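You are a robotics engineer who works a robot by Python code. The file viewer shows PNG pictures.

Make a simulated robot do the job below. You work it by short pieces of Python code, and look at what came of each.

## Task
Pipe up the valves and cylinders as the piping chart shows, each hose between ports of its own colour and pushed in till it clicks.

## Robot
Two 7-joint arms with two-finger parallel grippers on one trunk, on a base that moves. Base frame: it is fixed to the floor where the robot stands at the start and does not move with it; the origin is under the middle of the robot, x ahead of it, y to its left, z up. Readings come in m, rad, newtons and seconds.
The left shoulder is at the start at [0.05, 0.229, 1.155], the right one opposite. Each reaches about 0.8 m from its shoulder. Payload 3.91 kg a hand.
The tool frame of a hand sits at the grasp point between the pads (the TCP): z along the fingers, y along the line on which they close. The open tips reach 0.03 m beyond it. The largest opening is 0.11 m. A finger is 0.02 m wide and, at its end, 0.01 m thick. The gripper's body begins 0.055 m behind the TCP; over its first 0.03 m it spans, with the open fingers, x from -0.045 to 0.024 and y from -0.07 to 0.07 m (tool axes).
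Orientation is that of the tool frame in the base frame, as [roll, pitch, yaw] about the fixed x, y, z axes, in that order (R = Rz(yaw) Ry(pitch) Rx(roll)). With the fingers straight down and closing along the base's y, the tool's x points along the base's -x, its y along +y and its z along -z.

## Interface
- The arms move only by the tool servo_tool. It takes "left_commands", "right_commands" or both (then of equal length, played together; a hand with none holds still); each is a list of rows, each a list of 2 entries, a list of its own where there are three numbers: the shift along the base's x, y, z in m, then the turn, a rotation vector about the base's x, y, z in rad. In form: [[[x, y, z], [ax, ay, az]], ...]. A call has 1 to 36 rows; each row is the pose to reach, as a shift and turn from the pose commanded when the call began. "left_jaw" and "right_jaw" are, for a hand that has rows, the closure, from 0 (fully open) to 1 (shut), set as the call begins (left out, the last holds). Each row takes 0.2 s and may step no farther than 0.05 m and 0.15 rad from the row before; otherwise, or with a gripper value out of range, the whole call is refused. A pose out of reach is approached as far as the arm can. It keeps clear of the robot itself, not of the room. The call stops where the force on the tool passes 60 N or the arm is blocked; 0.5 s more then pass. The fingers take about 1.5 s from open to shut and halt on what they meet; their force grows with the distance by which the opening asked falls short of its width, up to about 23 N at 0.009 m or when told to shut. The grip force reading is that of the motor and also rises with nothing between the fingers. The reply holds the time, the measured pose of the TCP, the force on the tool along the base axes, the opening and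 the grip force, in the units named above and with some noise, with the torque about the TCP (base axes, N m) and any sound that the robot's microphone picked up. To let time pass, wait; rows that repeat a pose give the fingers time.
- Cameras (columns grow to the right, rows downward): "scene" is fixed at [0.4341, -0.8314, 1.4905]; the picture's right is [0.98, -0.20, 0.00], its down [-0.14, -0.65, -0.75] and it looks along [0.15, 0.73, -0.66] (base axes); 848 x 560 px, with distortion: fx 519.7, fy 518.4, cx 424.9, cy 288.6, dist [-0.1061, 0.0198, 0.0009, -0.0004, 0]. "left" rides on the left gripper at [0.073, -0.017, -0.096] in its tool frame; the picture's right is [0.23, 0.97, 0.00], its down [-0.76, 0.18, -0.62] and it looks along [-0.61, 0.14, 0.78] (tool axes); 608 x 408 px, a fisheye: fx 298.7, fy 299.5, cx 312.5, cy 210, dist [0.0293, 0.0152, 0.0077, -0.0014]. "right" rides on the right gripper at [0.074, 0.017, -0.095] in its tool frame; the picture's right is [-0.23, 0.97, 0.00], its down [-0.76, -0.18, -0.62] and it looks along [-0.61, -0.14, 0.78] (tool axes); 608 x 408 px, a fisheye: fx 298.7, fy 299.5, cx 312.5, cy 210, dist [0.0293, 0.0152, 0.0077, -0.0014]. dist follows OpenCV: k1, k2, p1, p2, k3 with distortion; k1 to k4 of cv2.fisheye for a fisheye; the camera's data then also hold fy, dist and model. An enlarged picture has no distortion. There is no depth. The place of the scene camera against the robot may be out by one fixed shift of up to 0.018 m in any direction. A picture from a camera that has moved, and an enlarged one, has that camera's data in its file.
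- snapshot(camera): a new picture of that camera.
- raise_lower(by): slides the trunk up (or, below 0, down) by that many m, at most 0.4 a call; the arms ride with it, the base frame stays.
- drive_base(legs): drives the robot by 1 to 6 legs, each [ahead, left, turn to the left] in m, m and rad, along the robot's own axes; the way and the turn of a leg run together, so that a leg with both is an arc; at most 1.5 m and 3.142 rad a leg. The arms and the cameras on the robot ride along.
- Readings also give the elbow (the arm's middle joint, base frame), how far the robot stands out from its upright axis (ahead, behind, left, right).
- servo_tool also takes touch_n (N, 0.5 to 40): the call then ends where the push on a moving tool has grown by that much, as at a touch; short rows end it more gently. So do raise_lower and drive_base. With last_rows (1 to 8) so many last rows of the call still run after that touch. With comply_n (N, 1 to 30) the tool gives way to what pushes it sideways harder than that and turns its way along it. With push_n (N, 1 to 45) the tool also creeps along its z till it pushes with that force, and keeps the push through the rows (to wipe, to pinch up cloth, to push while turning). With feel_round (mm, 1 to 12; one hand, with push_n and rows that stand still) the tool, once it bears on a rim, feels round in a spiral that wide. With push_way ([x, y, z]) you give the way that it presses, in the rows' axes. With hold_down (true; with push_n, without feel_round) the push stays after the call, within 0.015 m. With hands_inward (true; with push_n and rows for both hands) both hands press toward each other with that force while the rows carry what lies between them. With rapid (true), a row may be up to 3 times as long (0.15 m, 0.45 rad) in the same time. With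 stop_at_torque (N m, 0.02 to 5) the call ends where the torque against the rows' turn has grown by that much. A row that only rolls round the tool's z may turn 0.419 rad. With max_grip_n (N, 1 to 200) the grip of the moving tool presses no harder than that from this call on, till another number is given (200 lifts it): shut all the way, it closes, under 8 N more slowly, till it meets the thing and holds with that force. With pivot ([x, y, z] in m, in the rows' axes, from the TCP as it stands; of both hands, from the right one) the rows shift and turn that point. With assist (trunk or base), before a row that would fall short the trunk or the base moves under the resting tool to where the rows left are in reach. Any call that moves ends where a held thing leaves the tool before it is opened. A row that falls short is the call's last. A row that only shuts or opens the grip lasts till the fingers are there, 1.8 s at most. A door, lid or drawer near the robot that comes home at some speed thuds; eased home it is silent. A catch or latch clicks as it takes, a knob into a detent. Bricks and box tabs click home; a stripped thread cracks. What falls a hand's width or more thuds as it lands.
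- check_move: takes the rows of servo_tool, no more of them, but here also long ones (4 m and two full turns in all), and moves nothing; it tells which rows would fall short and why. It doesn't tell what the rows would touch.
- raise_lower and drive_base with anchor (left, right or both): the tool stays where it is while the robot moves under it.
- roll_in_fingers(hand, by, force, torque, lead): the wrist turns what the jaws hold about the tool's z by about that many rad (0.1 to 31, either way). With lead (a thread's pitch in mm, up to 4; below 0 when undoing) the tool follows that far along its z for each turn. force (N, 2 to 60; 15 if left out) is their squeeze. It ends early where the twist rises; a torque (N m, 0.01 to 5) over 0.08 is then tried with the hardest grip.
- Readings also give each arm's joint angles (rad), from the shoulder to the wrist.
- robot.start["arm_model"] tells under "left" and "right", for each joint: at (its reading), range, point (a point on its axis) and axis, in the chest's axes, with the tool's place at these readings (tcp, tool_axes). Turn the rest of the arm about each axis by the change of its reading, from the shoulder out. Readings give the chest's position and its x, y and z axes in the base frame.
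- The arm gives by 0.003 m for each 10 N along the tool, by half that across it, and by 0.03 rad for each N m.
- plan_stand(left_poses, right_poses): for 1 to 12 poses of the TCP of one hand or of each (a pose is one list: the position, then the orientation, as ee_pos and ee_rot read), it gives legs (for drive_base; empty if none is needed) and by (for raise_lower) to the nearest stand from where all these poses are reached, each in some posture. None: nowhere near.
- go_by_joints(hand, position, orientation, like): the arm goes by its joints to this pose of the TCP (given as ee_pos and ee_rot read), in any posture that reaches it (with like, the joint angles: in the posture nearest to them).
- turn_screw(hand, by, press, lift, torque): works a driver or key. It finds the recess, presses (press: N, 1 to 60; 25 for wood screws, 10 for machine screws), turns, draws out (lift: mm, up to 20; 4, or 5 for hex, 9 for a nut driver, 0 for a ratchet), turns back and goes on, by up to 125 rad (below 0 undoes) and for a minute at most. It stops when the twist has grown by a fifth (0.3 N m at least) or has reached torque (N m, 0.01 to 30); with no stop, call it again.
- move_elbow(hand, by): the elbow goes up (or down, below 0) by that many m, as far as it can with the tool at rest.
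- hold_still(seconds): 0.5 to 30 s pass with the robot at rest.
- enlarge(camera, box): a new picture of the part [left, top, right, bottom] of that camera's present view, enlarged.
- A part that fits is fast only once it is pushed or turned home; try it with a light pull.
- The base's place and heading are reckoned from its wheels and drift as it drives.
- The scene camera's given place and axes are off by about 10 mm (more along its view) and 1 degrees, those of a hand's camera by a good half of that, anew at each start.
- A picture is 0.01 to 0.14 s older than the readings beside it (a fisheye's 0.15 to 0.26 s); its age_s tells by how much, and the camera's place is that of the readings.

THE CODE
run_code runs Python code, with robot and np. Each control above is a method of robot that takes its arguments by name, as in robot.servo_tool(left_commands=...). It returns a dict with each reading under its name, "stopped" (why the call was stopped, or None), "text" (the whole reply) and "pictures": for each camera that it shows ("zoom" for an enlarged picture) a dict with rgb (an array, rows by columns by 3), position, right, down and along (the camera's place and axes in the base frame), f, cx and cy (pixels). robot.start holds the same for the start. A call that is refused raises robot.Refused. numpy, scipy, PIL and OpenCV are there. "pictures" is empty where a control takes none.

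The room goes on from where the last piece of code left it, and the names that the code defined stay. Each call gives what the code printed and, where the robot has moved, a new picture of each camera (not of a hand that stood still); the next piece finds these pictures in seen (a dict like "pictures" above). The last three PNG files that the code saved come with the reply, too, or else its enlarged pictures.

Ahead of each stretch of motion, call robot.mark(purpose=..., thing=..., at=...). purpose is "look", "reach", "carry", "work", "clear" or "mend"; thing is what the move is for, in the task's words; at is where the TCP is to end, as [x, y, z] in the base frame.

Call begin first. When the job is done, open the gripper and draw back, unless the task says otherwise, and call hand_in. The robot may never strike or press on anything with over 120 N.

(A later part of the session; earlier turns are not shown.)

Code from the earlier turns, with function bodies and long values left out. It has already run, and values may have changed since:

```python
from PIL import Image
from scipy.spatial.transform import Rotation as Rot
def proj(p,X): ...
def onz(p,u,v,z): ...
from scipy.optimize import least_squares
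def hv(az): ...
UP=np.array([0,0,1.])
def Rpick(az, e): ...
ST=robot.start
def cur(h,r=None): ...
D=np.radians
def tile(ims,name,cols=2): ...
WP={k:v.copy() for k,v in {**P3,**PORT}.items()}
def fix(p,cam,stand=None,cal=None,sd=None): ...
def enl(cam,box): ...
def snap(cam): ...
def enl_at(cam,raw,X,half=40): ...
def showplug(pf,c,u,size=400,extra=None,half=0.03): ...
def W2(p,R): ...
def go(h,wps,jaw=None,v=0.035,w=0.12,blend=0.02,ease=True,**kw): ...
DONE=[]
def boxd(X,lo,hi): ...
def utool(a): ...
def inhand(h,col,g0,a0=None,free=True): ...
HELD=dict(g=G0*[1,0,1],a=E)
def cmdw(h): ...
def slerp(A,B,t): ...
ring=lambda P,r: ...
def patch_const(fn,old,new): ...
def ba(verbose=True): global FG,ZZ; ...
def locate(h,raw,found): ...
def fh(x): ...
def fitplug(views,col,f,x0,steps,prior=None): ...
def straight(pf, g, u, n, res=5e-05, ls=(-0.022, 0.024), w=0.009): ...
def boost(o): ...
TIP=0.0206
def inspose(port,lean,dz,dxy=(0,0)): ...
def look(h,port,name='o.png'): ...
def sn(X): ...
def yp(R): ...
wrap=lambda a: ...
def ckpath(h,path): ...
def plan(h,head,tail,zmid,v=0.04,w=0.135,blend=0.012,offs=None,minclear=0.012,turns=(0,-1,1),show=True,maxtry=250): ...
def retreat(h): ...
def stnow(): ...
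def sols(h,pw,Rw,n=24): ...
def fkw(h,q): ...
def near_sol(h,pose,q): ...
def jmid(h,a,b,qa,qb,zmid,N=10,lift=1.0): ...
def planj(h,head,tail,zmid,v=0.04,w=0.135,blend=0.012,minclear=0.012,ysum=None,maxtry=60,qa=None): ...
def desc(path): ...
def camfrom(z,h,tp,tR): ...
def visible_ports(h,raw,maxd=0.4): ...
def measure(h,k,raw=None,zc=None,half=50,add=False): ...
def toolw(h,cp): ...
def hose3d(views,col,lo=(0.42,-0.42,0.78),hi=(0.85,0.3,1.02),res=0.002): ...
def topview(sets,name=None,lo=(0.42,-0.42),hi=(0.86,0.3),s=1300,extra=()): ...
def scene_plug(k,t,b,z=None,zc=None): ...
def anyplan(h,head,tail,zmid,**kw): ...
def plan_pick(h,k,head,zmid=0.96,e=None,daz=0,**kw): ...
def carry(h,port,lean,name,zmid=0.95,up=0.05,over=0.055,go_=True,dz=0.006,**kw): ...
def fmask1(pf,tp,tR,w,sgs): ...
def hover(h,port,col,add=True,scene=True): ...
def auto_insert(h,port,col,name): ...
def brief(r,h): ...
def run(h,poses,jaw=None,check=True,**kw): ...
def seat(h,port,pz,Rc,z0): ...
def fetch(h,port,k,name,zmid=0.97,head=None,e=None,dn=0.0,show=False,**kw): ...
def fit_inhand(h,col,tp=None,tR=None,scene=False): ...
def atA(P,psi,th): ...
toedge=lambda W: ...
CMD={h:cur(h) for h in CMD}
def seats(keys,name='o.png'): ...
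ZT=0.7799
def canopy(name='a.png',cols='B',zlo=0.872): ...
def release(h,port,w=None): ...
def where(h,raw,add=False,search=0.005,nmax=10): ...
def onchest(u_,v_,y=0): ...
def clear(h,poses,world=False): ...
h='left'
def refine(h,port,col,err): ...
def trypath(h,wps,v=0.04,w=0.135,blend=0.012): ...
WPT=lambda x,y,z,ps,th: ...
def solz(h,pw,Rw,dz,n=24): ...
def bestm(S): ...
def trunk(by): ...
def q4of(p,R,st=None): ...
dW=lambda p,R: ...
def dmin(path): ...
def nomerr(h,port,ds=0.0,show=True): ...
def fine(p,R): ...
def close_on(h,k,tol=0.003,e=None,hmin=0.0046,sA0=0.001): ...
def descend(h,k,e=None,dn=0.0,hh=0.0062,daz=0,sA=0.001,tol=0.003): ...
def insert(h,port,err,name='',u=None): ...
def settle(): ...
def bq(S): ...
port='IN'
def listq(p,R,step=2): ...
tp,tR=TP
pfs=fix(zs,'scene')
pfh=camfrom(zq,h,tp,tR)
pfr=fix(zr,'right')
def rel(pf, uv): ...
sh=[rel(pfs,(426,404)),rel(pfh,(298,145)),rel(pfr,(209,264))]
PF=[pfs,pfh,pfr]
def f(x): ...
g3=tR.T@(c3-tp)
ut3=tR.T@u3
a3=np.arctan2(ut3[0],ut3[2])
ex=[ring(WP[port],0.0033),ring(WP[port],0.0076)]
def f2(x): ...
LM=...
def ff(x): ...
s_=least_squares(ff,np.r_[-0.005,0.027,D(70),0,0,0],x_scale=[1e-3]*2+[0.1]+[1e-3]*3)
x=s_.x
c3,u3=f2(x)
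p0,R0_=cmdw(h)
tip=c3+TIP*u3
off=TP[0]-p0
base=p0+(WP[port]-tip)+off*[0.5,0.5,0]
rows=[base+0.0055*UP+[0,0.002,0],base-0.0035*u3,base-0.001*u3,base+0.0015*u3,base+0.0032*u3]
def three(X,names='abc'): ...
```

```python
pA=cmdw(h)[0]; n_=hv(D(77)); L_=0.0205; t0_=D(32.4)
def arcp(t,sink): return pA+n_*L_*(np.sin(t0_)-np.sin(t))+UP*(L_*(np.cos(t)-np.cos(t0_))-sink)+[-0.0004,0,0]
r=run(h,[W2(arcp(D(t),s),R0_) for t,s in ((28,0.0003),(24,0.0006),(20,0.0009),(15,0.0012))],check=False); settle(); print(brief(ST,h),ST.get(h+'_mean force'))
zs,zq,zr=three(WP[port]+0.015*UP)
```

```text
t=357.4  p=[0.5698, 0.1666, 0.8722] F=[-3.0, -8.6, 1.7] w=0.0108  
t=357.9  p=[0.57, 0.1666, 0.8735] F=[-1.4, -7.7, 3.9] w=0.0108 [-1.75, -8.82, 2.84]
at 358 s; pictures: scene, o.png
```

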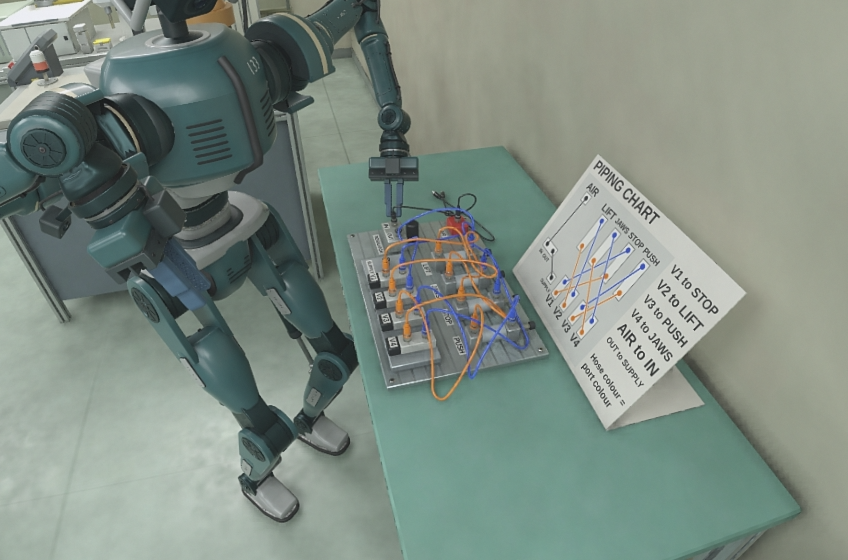

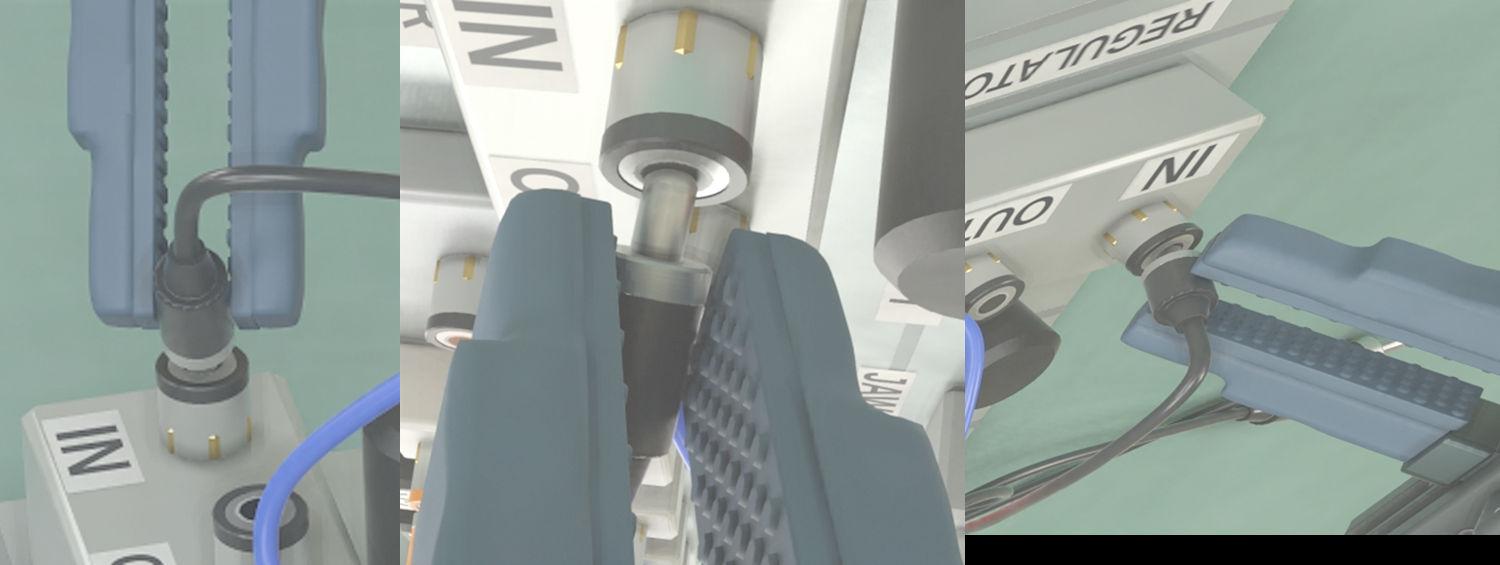

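```python
r=run(h,[W2(arcp(D(t),s),R0_) for t,s in ((12,0.0022),(8,0.003),(4,0.0035))],check=False); settle(); print(brief(ST,h),ST.get(h+'_mean force'),ST[h+'_ft_torque'],(cur(h)[0]-CMD[h][0])*1e3)
zs,zq,zr=three(WP[port]+0.015*UP)
```

```text
t=358.9  p=[0.5713, 0.1709, 0.8718] F=[-0.5, -5.5, 6.5] w=0.0108  
t=359.4  p=[0.5714, 0.171, 0.8719] F=[-0.7, -6.5, 5.5] w=0.0108 [-0.65, -5.88, 6.78] [-0.35, 0.04, -0.03] [-0.4195 -5.5588  1.0823]
at 359 s; pictures: scene, left, o.png
```

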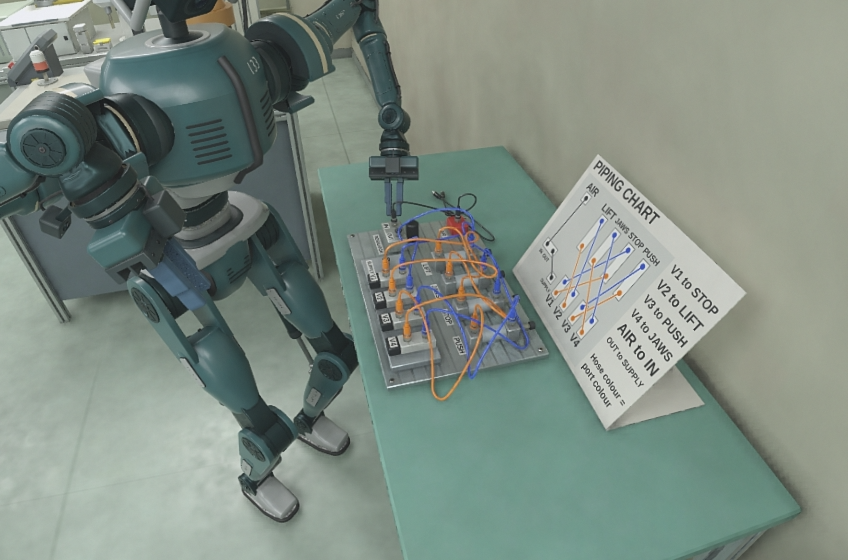

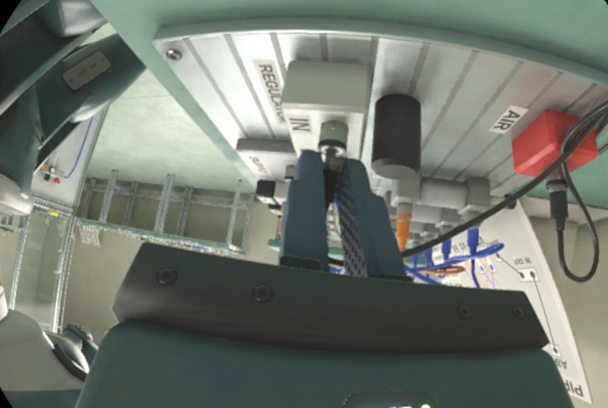

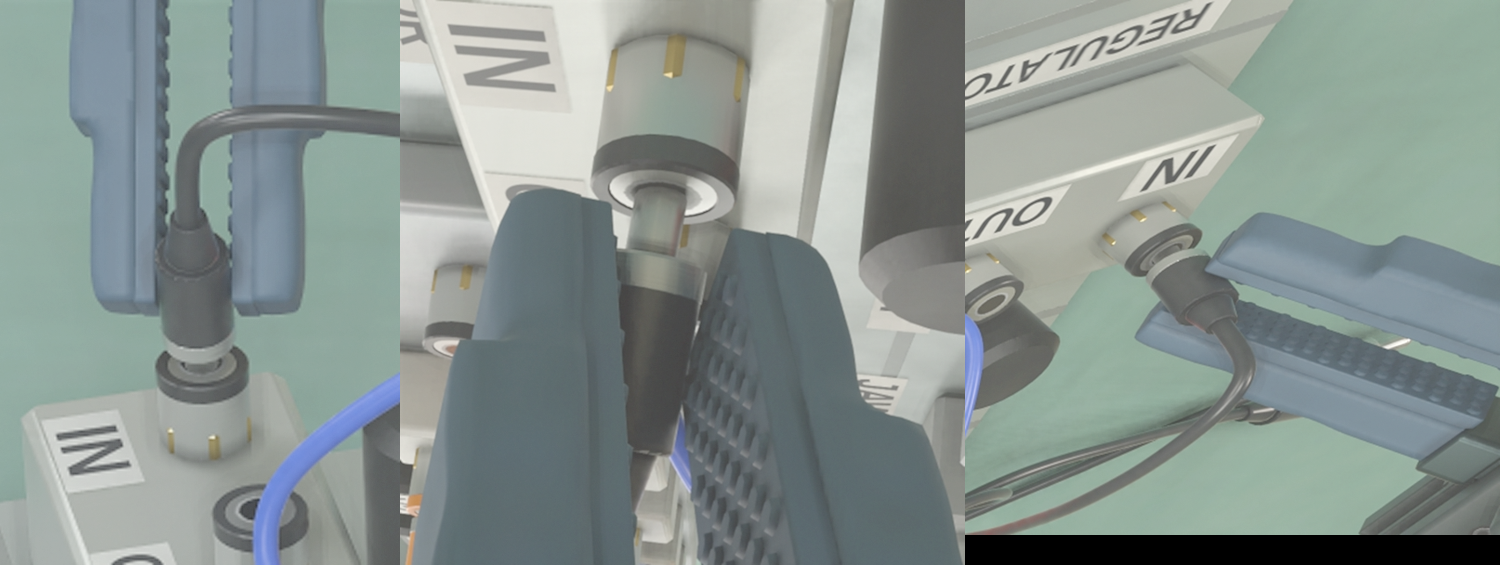

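```python
pB=cmdw(h)[0]
r=run(h,[W2(pB+n_*d_+UP*z_,R0_) for d_,z_ in ((0.0018,0.0002),(0.0036,0.0002),(0.005,0.0))],check=False); settle(); print(brief(ST,h),ST.get(h+'_mean force'),ST[h+'_ft_torque'],(cur(h)[0]-CMD[h][0])*1e3)
zs,zq,zr=three(WP[port]+0.015*UP)
```

```text
t=360.3  p=[0.5723, 0.1764, 0.8714] F=[-2.2, -2.5, 6.5] w=0.0105  
t=360.8  p=[0.5724, 0.1764, 0.8714] F=[-1.5, -3.1, 5.4] w=0.0106 [-1.69, -3.29, 5.88] [-0.25, 0.12, 0.0] [-0.5047 -5.0397  0.5823]
at 361 s; pictures: scene, left, o.png
```

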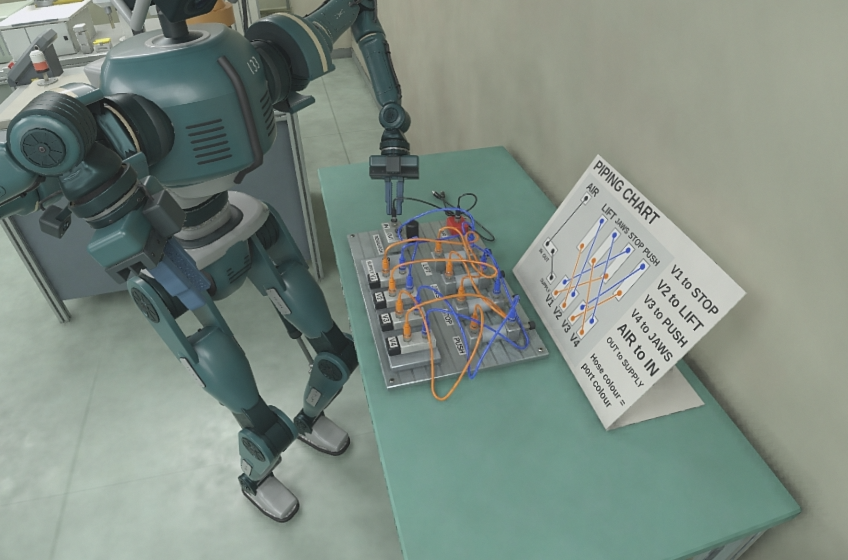

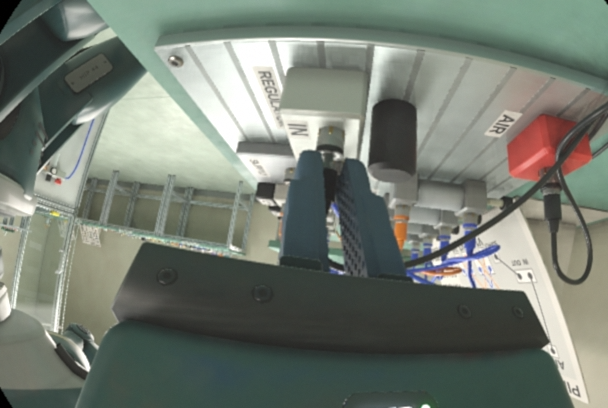

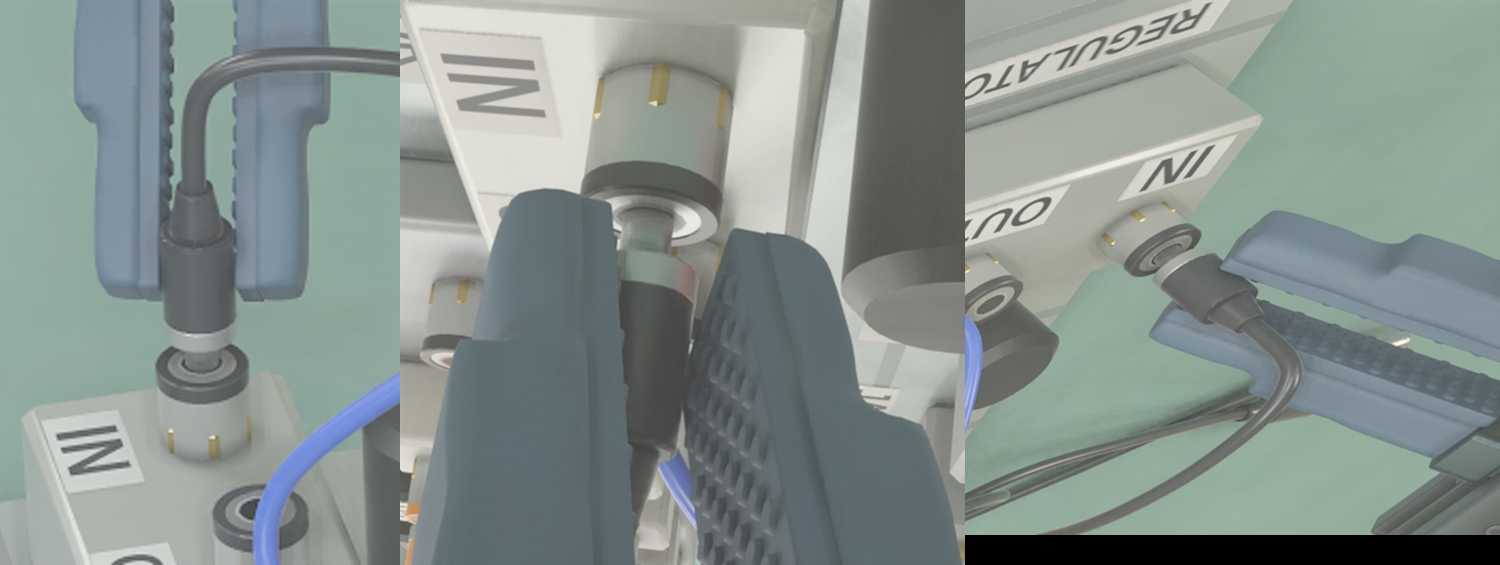

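```python
pC=cmdw(h)[0]; pz=pC-n_*0.002+[-0.0005,0,0.005]
ok=seat(h,'IN',pz,R0_,cur(h)[0][2]+0.0033); print(ok,DONE)
settle(); zk=enl('scene',[380,172,530,272]); Image.fromarray(zk['rgb']).save('a.png')
zr=enl('right',[500,70,608,210]); Image.fromarray(zr['rgb']).save('b.png')
```

```text
t=362.4  p=[0.5716, 0.1776, 0.8636] F=[-0.4, 2.8, 17.1] w=0.0109 heard: snap 
 depth 11.1 snap
t=363.2  p=[0.5718, 0.1776, 0.8641] F=[-0.9, -4.5, -7.3] w=0.0109  
 pull -7.3 rose 0.5
True ['V4b', 'JAWSb', 'PUSHb', 'V3b', 'PUSHo', 'V3o', 'STOPb', 'V1b', 'LIFTb', 'V2b', 'V1o', 'STOPo', 'JAWSo', 'V4o', 'LIFTo', 'V2o', 'AIR', 'IN']
at 364 s; pictures: scene, left, o.png, a.png, b.png
```

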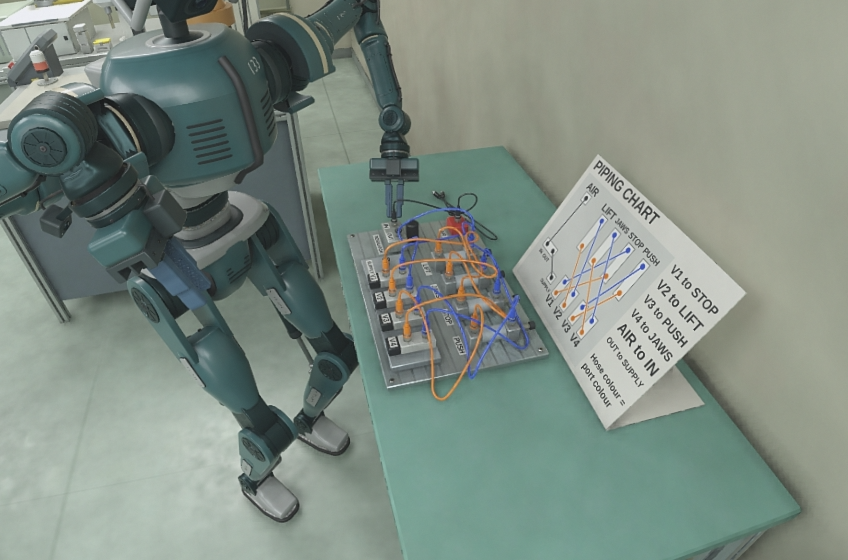

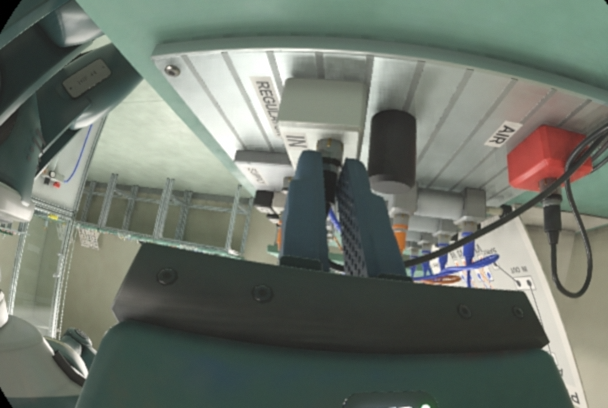

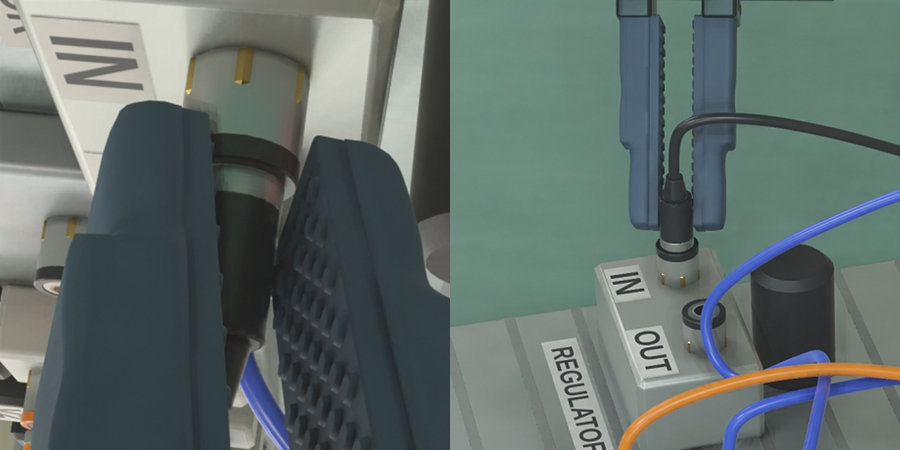

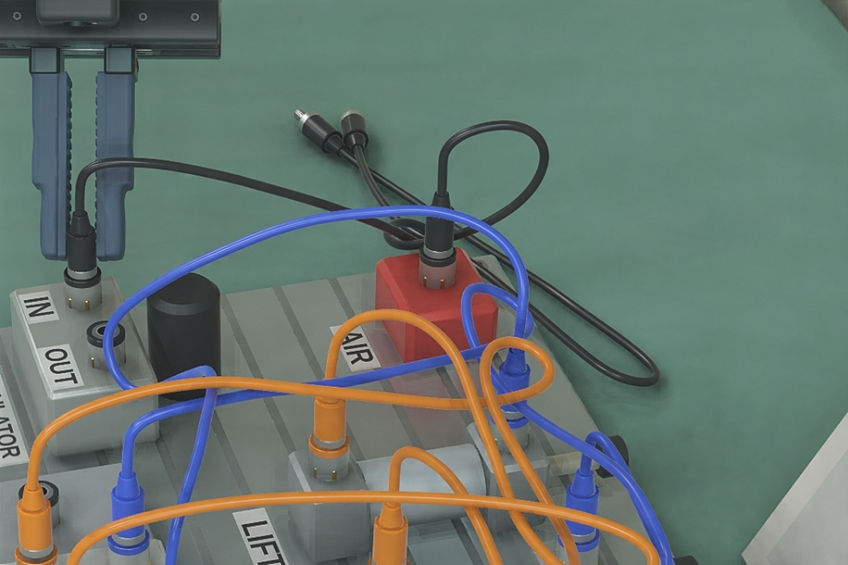

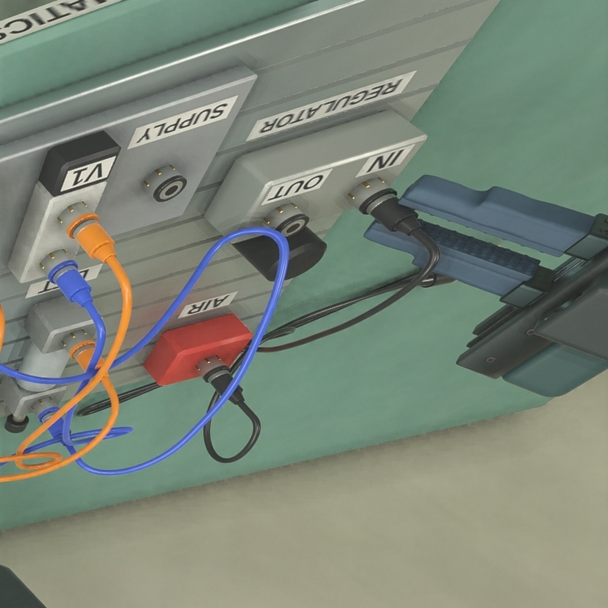

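```python
zk=enl('scene',[425,185,485,230]); a=np.asarray(zk['rgb'])/255.; Image.fromarray((255*a**0.65).astype(np.uint8)).save('a.png')
zr=enl('right',[515,130,595,200]); a=np.asarray(zr['rgb'])/255.; Image.fromarray((255*a**0.65).astype(np.uint8)).save('b.png')
zl=enl('left',[500,80,608,260]); a=np.asarray(zl['rgb'])/255.; Image.fromarray((255*a**0.65).astype(np.uint8)).save('c.png')
```

```text
at 364 s; pictures: a.png, b.png, c.png
```

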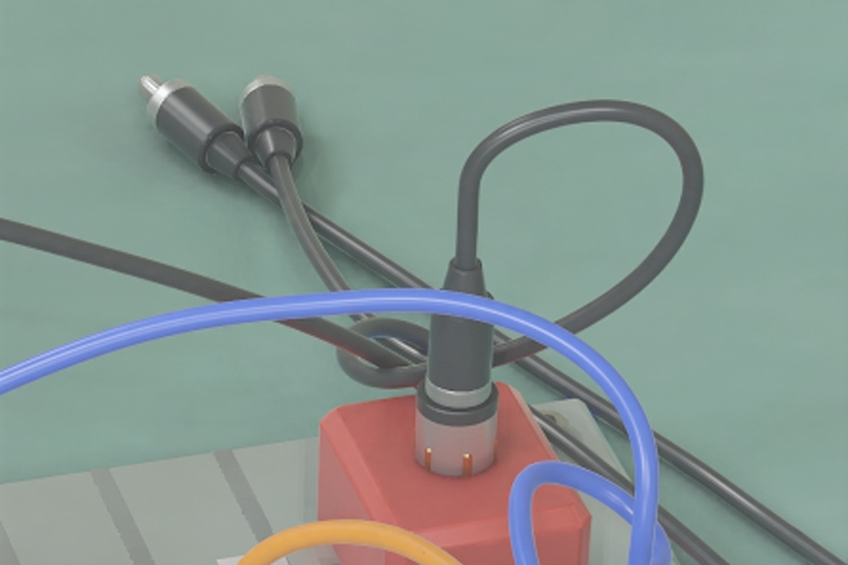

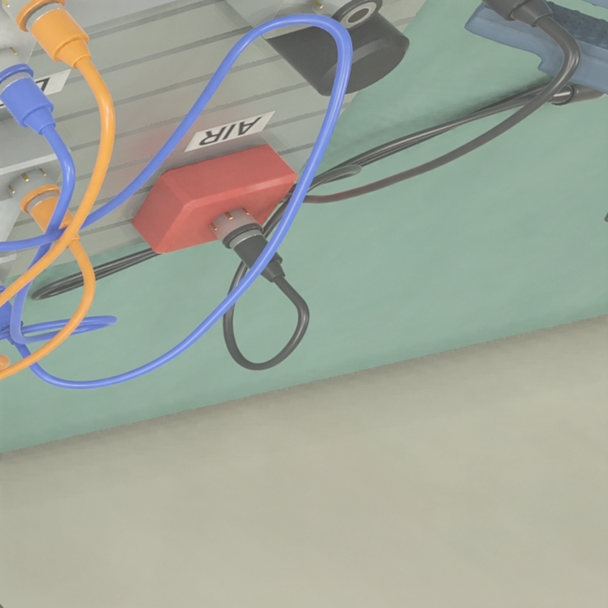

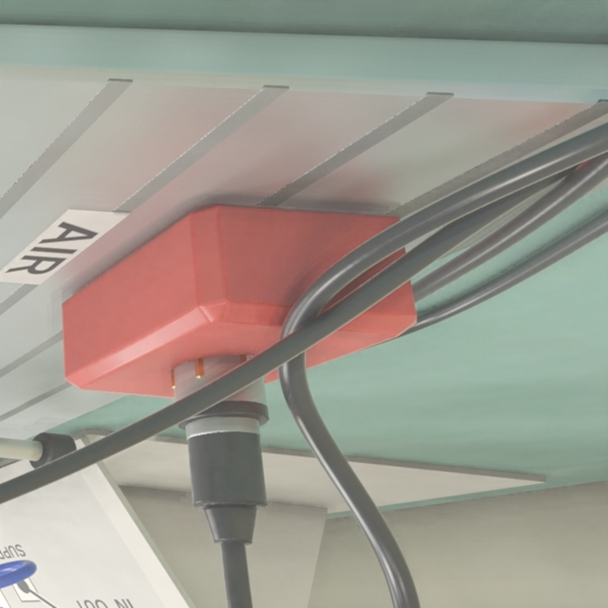

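```python
zk2=enl('scene',[462,212,510,248]); a=np.asarray(zk2['rgb'])/255.; Image.fromarray((255*a**0.65).astype(np.uint8)).save('a.png')
pf=fix(zk,'scene')
scene_plug('Ka1',(145,77),(243,172),zk); scene_plug('Ka2',(265,70),(280,160),zk)
for nm_,uv,z_ in (('loopW',(340,355),0.787),('loopN',(385,320),0.788),('loopS',(390,383),0.79),('corner',(578,400),0.79),('a2',(540,412),0.792),('a2b',(710,555),0.784),('a1',(580,392),0.782),('a1b',(835,560),0.782)): print(nm_,onz(pf,*uv,z_))
pr_=fix(zr,'right'); print('apex right',onz(pr_,33,296,0.783))
```

```text
Ka1 [0.7117 0.3187 0.7859] 111.8 99
Ka2 [0.7226 0.3174 0.7859] 81.7 122
loopW [0.7151 0.2262 0.787 ]
loopN [0.7268 0.2353 0.788 ]
loopS [0.721  0.2094 0.79  ]
corner [0.7558 0.1951 0.79  ]
a2 [0.7463 0.1896 0.792 ]
a2b [0.7684 0.1454 0.784 ]
a1 [0.7608 0.2097 0.782 ]
a1b [0.7925 0.1412 0.782 ]
apex right [0.8013 0.0964 0.783 ]
at 364 s; pictures: a.png
```

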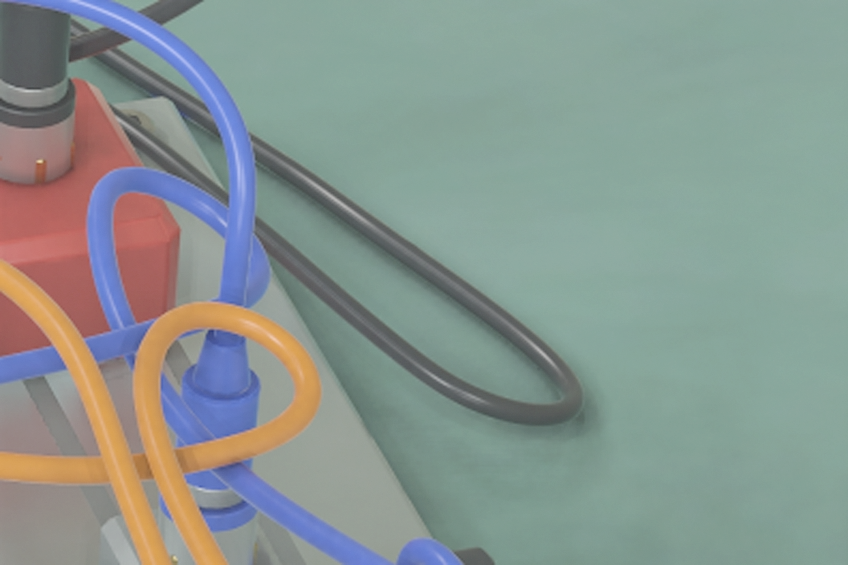

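```python
pf2=fix(zk2,'scene')
for nm_,uv,z_ in (('w1',(270,240),0.788),('w2',(370,325),0.786),('w3',(450,385),0.784),('apex',(560,412),0.783),('e1',(500,320),0.782),('e2',(400,245),0.782)): print(nm_,onz(pf2,*uv,z_))
p0,R0_=cmdw(h); zt_=R0_[:,2]; ps,th=yp(R0_)
Rp_=Rpick(D(115),D(72)); hp=np.array([0.783,0.118,ZT+0.003]); pp=hp-Rp_@np.array([-0.003,0,0.0302]); pre=pp+0.035*UP; print(pp,clear(h,[(pp,Rp_)],True),fine(pp,Rp_))
wps=[(p0-0.02*zt_+0.004*UP,R0_),(p0-0.022*zt_+[0.004,0,0.04],Rpick(ps,th-D(4))),WPT(0.66,0.185,0.95,90,105),WPT(0.765,0.14,0.965,108,82),(pre+[0.003,-0.003,0.06],Rp_),(pre,Rp_)]
print([dW(*x) for x in wps]); path=trypath(h,wps,v=0.035,w=0.125); print(trypath(h,wps+[(pp,Rp_)]) is not None)
if path:
    release(h,'IN')
    robot.mark(purpose='reach',thing='bend of the last black hose',at=list(map(float,W2(pp,Rp_)[0])))
    r=run(h,path,jaw=None); settle()
    raw=snap(h); tp,tR,f_=where(h,raw); zq=enl_at(h,raw,hp,75); pfh=camfrom(zq,h,tp,tR)
    a=np.asarray(zq['rgb'])/255.; Image.fromarray((255*a**0.7).astype(np.uint8)).save('a.png')
    zk2=enl('scene',[462,212,510,248]); a=np.asarray(zk2['rgb'])/255.; Image.fromarray((255*a**0.65).astype(np.uint8)).save('b.png')
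```

```text
w1 [0.7621 0.1512 0.788 ]
w2 [0.7723 0.1254 0.786 ]
w3 [0.7812 0.1081 0.784 ]
apex [0.7973 0.0978 0.783 ]
e1 [0.7965 0.1274 0.782 ]
e2 [0.7866 0.1531 0.782 ]
[0.7857 0.1121 0.8125] {'chart': 0.0702, 'table': 0.0717, 'panel': 0.0365, 'plugs': 0.0395, 'chest': 0.3831} {'knob': 116.2, 'IN': 169.1, 'AIR': 55.0, 'reg': np.float64(141.4), 'box': np.float64(52.1), 'pan': np.float64(62.8)}
[0.266, 0.242, 0.27, 0.395, 0.462, 0.474]
15 {'chart': 0.078, 'table': 0.1067, 'panel': 0.0665, 'plugs': 0.0474, 'chest': 0.211} every row is in reach
15 {'chart': 0.0702, 'table': 0.0717, 'panel': 0.0365, 'plugs': 0.0395, 'chest': 0.2126} every row is in reach
True
t=364.2  p=[0.572, 0.1774, 0.8649] F=[0.4, 0.6, -0.2] w=0.0277  
t=367.7  p=[0.7855, 0.1162, 0.8461] F=[-0.4, -0.9, -0.5] w=0.0277  q=[0.801, 1.005, -0.979, 1.487, 1.196, -1.763, -0.002]
at 368 s; pictures: scene, left, a.png, b.png
```

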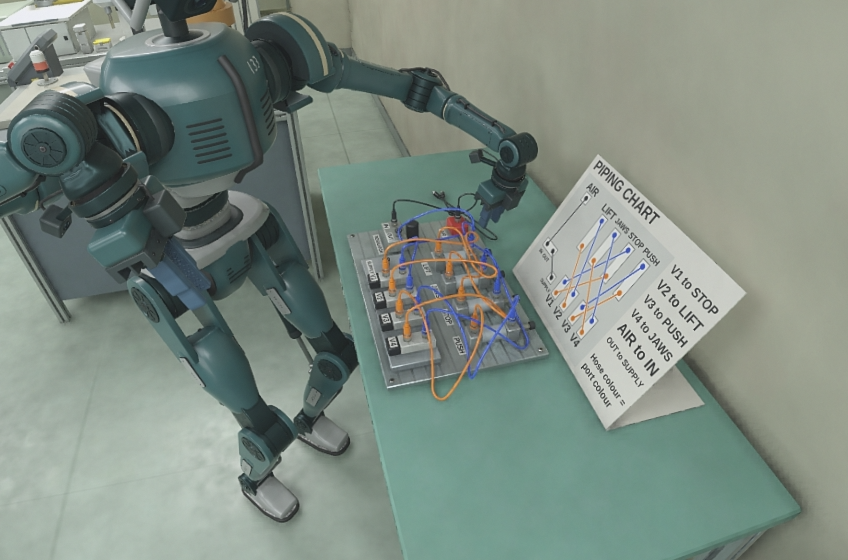

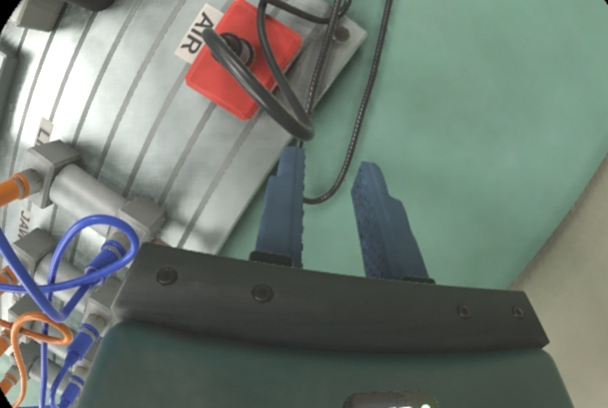

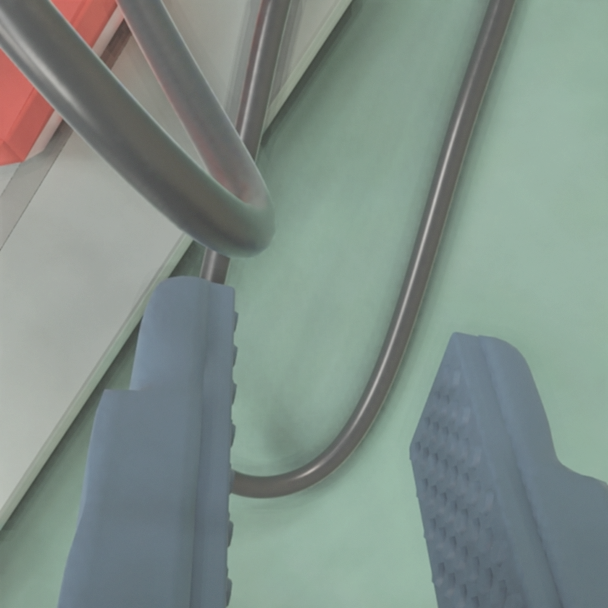

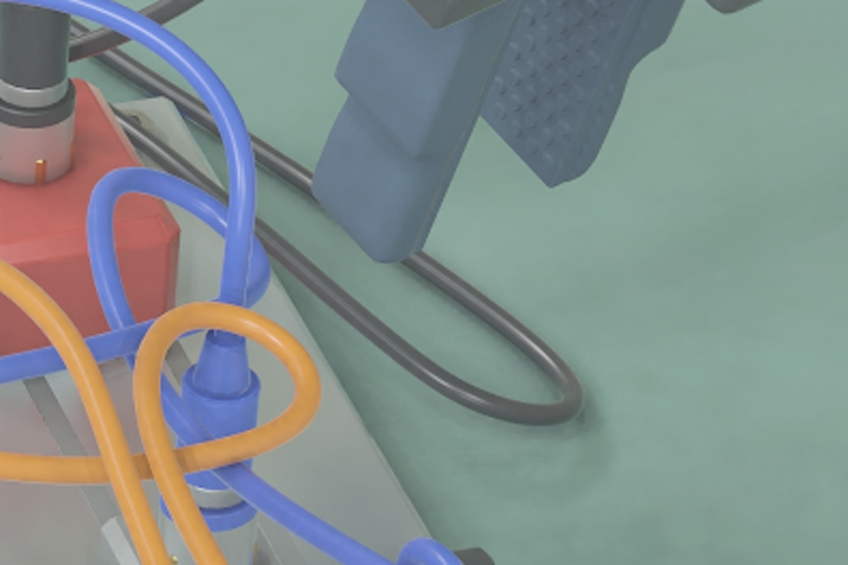

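```python
pf2=fix(zk2,'scene')
def match(uv,poly):
    P_=np.array(poly,float); t=np.linspace(0,len(P_)-1,600); Q=np.c_[np.interp(t,np.arange(len(P_)),P_[:,0]),np.interp(t,np.arange(len(P_)),P_[:,1])]
    zs_=np.arange(0.776,0.81,0.0002); X=np.array([onz(pf2,*uv,z_) for z_ in zs_]); q=proj(pfh,X); d=np.linalg.norm(q[:,None]-Q[None],axis=2).min(1); return X[d.argmin()].round(4),round(d.min(),1)
east=[(500,0),(470,100),(443,200),(418,280),(393,350),(370,405),(340,452),(305,478),(265,487),(235,483)]; west=[(275,0),(250,130),(213,268),(196,340)]
for uv in [(265,155),(420,262),(500,320),(555,370),(573,400),(550,413)]: print('E',uv,match(uv,east))
for uv in [(450,385),(370,325),(320,283),(270,240),(200,185)]: print('W',uv,match(uv,west))
for uv in [(350,0),(270,130),(185,245),(100,385),(0,530)]: print('edge',onz(pfh,*uv,0.787).round(4))
print((tp-cmdw(h)[0])*1e3)
Image.new('RGB',(8,8)).save('o.png')
```

```text
E (265, 155) (array([0.7683, 0.1751, 0.7892]), np.float64(53.7))
E (420, 262) (array([0.7891, 0.149 , 0.7808]), np.float64(0.4))
E (500, 320) (array([0.797 , 0.1287, 0.781 ]), np.float64(0.4))
E (555, 370) (array([0.8019, 0.1135, 0.7802]), np.float64(0.3))
E (573, 400) (array([0.7998, 0.0988, 0.7844]), np.float64(0.2))
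E (550, 413) (array([0.7936, 0.0929, 0.7868]), np.float64(0.3))
W (450, 385) (array([0.7797, 0.1044, 0.7868]), np.float64(60.9))
W (370, 325) (array([0.7673, 0.1117, 0.796 ]), np.float64(0.5))
W (320, 283) (array([0.7622, 0.1239, 0.7972]), np.float64(0.1))
W (270, 240) (array([0.7572, 0.1368, 0.7982]), np.float64(0.3))
W (200, 185) (array([0.7493, 0.1527, 0.8002]), np.float64(0.6))
edge [0.7585 0.1607 0.787 ]
edge [0.7601 0.1394 0.787 ]
edge [0.7598 0.1179 0.787 ]
edge [0.7618 0.0916 0.787 ]
edge [0.7624 0.0608 0.787 ]
[-0.3721 -1.3843 -1.1635]
at 368 s; pictures: o.png
```

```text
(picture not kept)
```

```python
Rp_=Rpick(D(117),D(77)); hp=np.array([0.7672,0.1122,0.7962])
pp=hp-Rp_@np.array([-0.002,0,0.0302-0.0036]); off=tp-cmdw(h)[0]; pp=pp-off*[0.6,0.6,0.35]
print('lowest corner',(pp+Rp_@[-0.0097,0,0.0302]).round(4),fine(pp,Rp_),clear(h,[(pp,Rp_)],True))
robot.mark(purpose='reach',thing='bend of the last black hose',at=list(map(float,W2(pp,Rp_)[0])))
r=go(h,[(pp+[0.004,0,0.018],Rp_),(pp+0.01*UP,Rp_),(pp,Rp_)],v=0.008,blend=0.003,touch_n=4,jaw=0.013); settle()
def two(box=[462,212,510,248]):
    zq=enl(h,[280,110,390,230]); zk2=enl('scene',box)
    ims=[Image.fromarray((255*(np.asarray(zz['rgb'])/255.)**0.65).astype(np.uint8)) for zz in (zk2,zq)]
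    T=Image.new('RGB',(848+565,565)); T.paste(ims[0],(0,0)); T.paste(ims[1].resize((565,565)),(848,0)); T.save('o.png')
two()
```

```text
lowest corner [0.7705 0.1071 0.7914] {'knob': 102.9, 'IN': 154.9, 'AIR': 56.8, 'reg': np.float64(128.3), 'box': np.float64(60.1), 'pan': np.float64(76.2)} {'chart': 0.0856, 'table': 0.0873, 'panel': 0.0454, 'plugs': 0.0306, 'chest': 0.3614}
t=369.9  p=[0.7698, 0.1118, 0.8243] F=[-0.1, 0.6, 1.7] w=0.0129
at 370 s; pictures: scene, left, o.png
```

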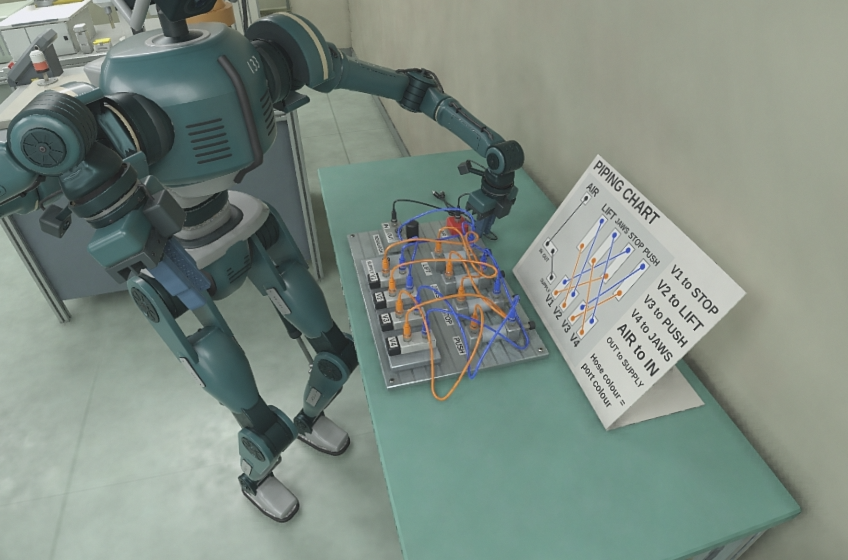

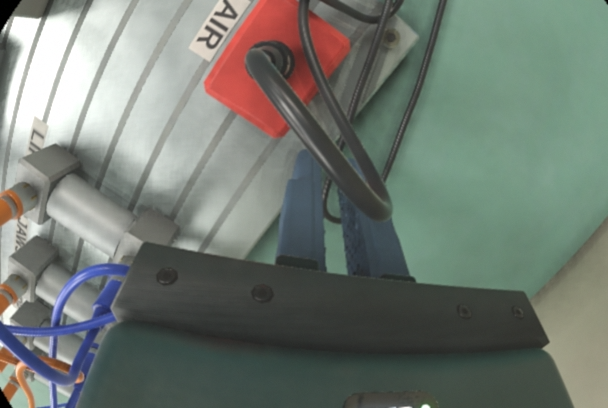

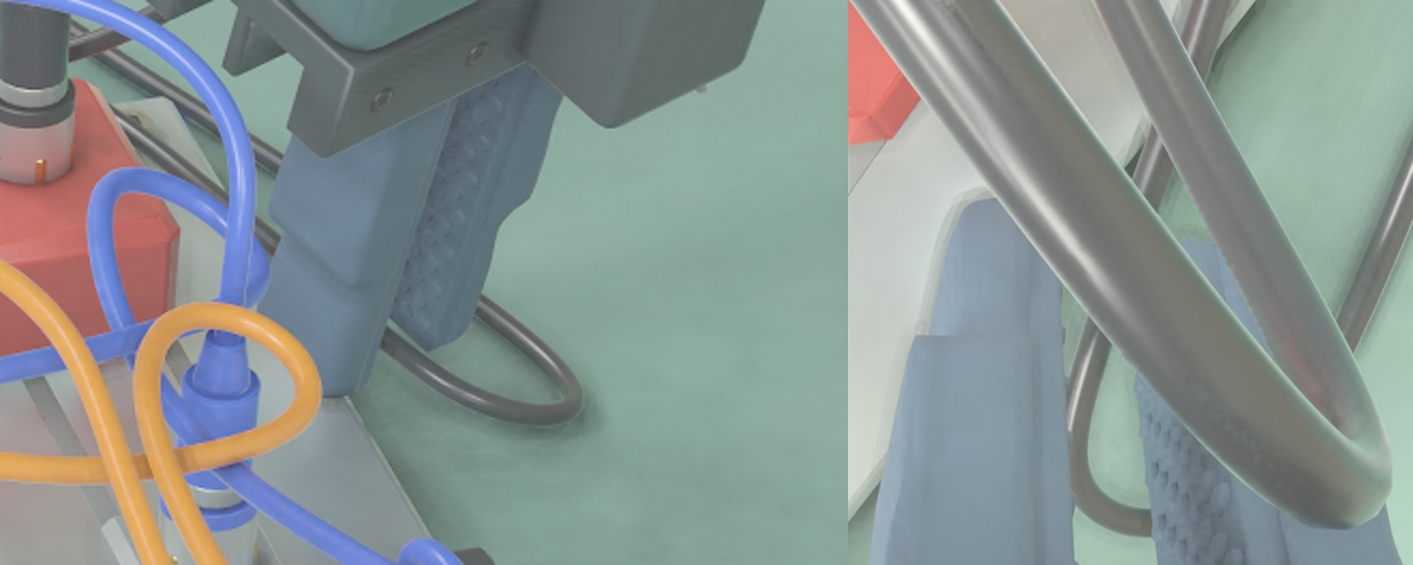

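```python
r=run(h,[CMD[h]],jaw=0.0)
p0,R0_=cmdw(h)
wps=[(p0+[0.004,-0.004,0.012],R0_),WPT(0.805,0.092,0.855,121,78),WPT(0.86,0.085,0.90,131,82),WPT(0.905,0.09,0.965,141,88)]
print([dW(*x) for x in wps]); path=trypath(h,wps,v=0.016,w=0.1)
if path and 0.0005<r[h+'_width']<0.006:
    robot.mark(purpose='work',thing='pull the last black hose free of the other',at=list(map(float,path[-1][0])))
    r=run(h,path); settle()
zk=enl('scene',[410,165,550,258]); a=np.asarray(zk['rgb'])/255.; Image.fromarray((255*a**0.7).astype(np.uint8)).save('a.png')
```

```text
t=371.1  p=[0.7696, 0.1113, 0.8222] F=[-1.9, -1.9, 3.0] w=0.0033  
[0.46, 0.485, 0.518, 0.535]
15 {'chart': 0.0476, 'table': 0.0916, 'panel': 0.0492, 'plugs': 0.0311, 'chest': 0.3622} every row is in reach
t=374.5  p=[0.9033, 0.0945, 0.964] F=[0.4, 0.4, -1.0] w=0.0033  q=[1.091, 0.955, -0.846, 1.15, 1.196, -1.772, 0.127]
at 375 s; pictures: scene, left, a.png
```

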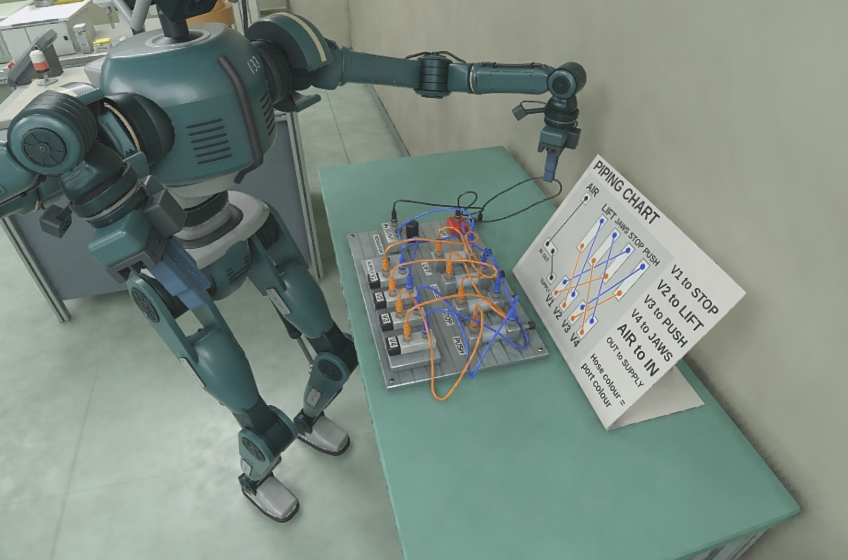

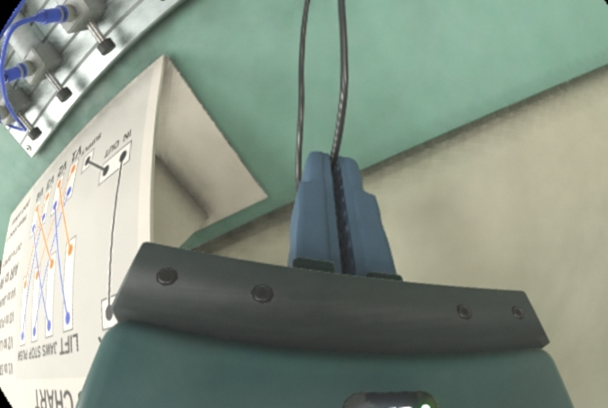

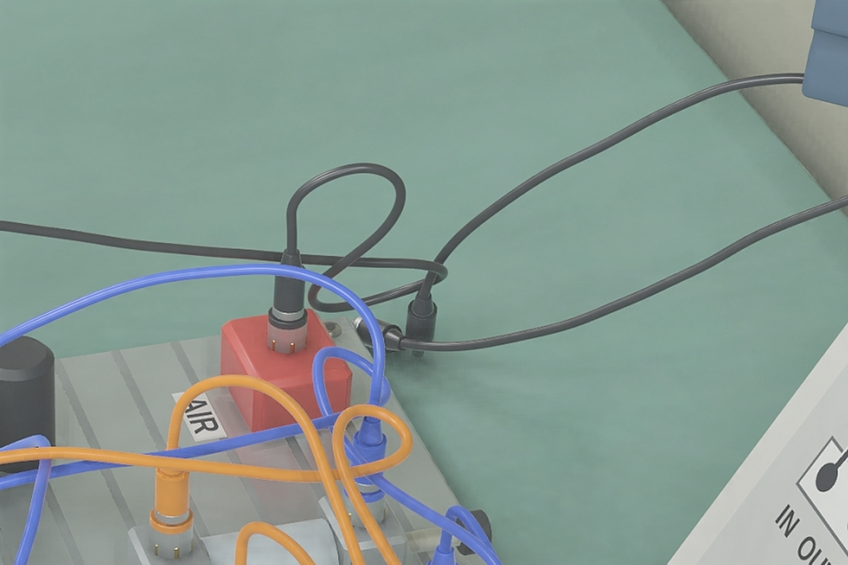

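```python
wps=[WPT(0.885,0.115,1.03,143,97),WPT(0.86,0.15,1.10,145,110)]
print([dW(*x) for x in wps]); path=trypath(h,wps,v=0.018,w=0.1)
if path:
    robot.mark(purpose='work',thing='pull the last black hose free of the other',at=list(map(float,path[-1][0])))
    r=run(h,path); settle()
zk=enl('scene',[410,140,570,246]); a=np.asarray(zk['rgb'])/255.; Image.fromarray((255*a**0.7).astype(np.uint8)).save('a.png')
```

```text
[0.483, 0.424]
11 {'chart': 0.0604, 'table': 0.2437, 'panel': 0.2161, 'plugs': 0.2071, 'chest': 0.3764} every row is in reach
t=377.5  p=[0.8607, 0.1554, 1.099] F=[0.0, 0.1, 0.1] w=0.0033  q=[0.958, 1.431, -0.6, 1.742, 1.421, -1.613, 0.377]
at 378 s; pictures: scene, left, a.png
```

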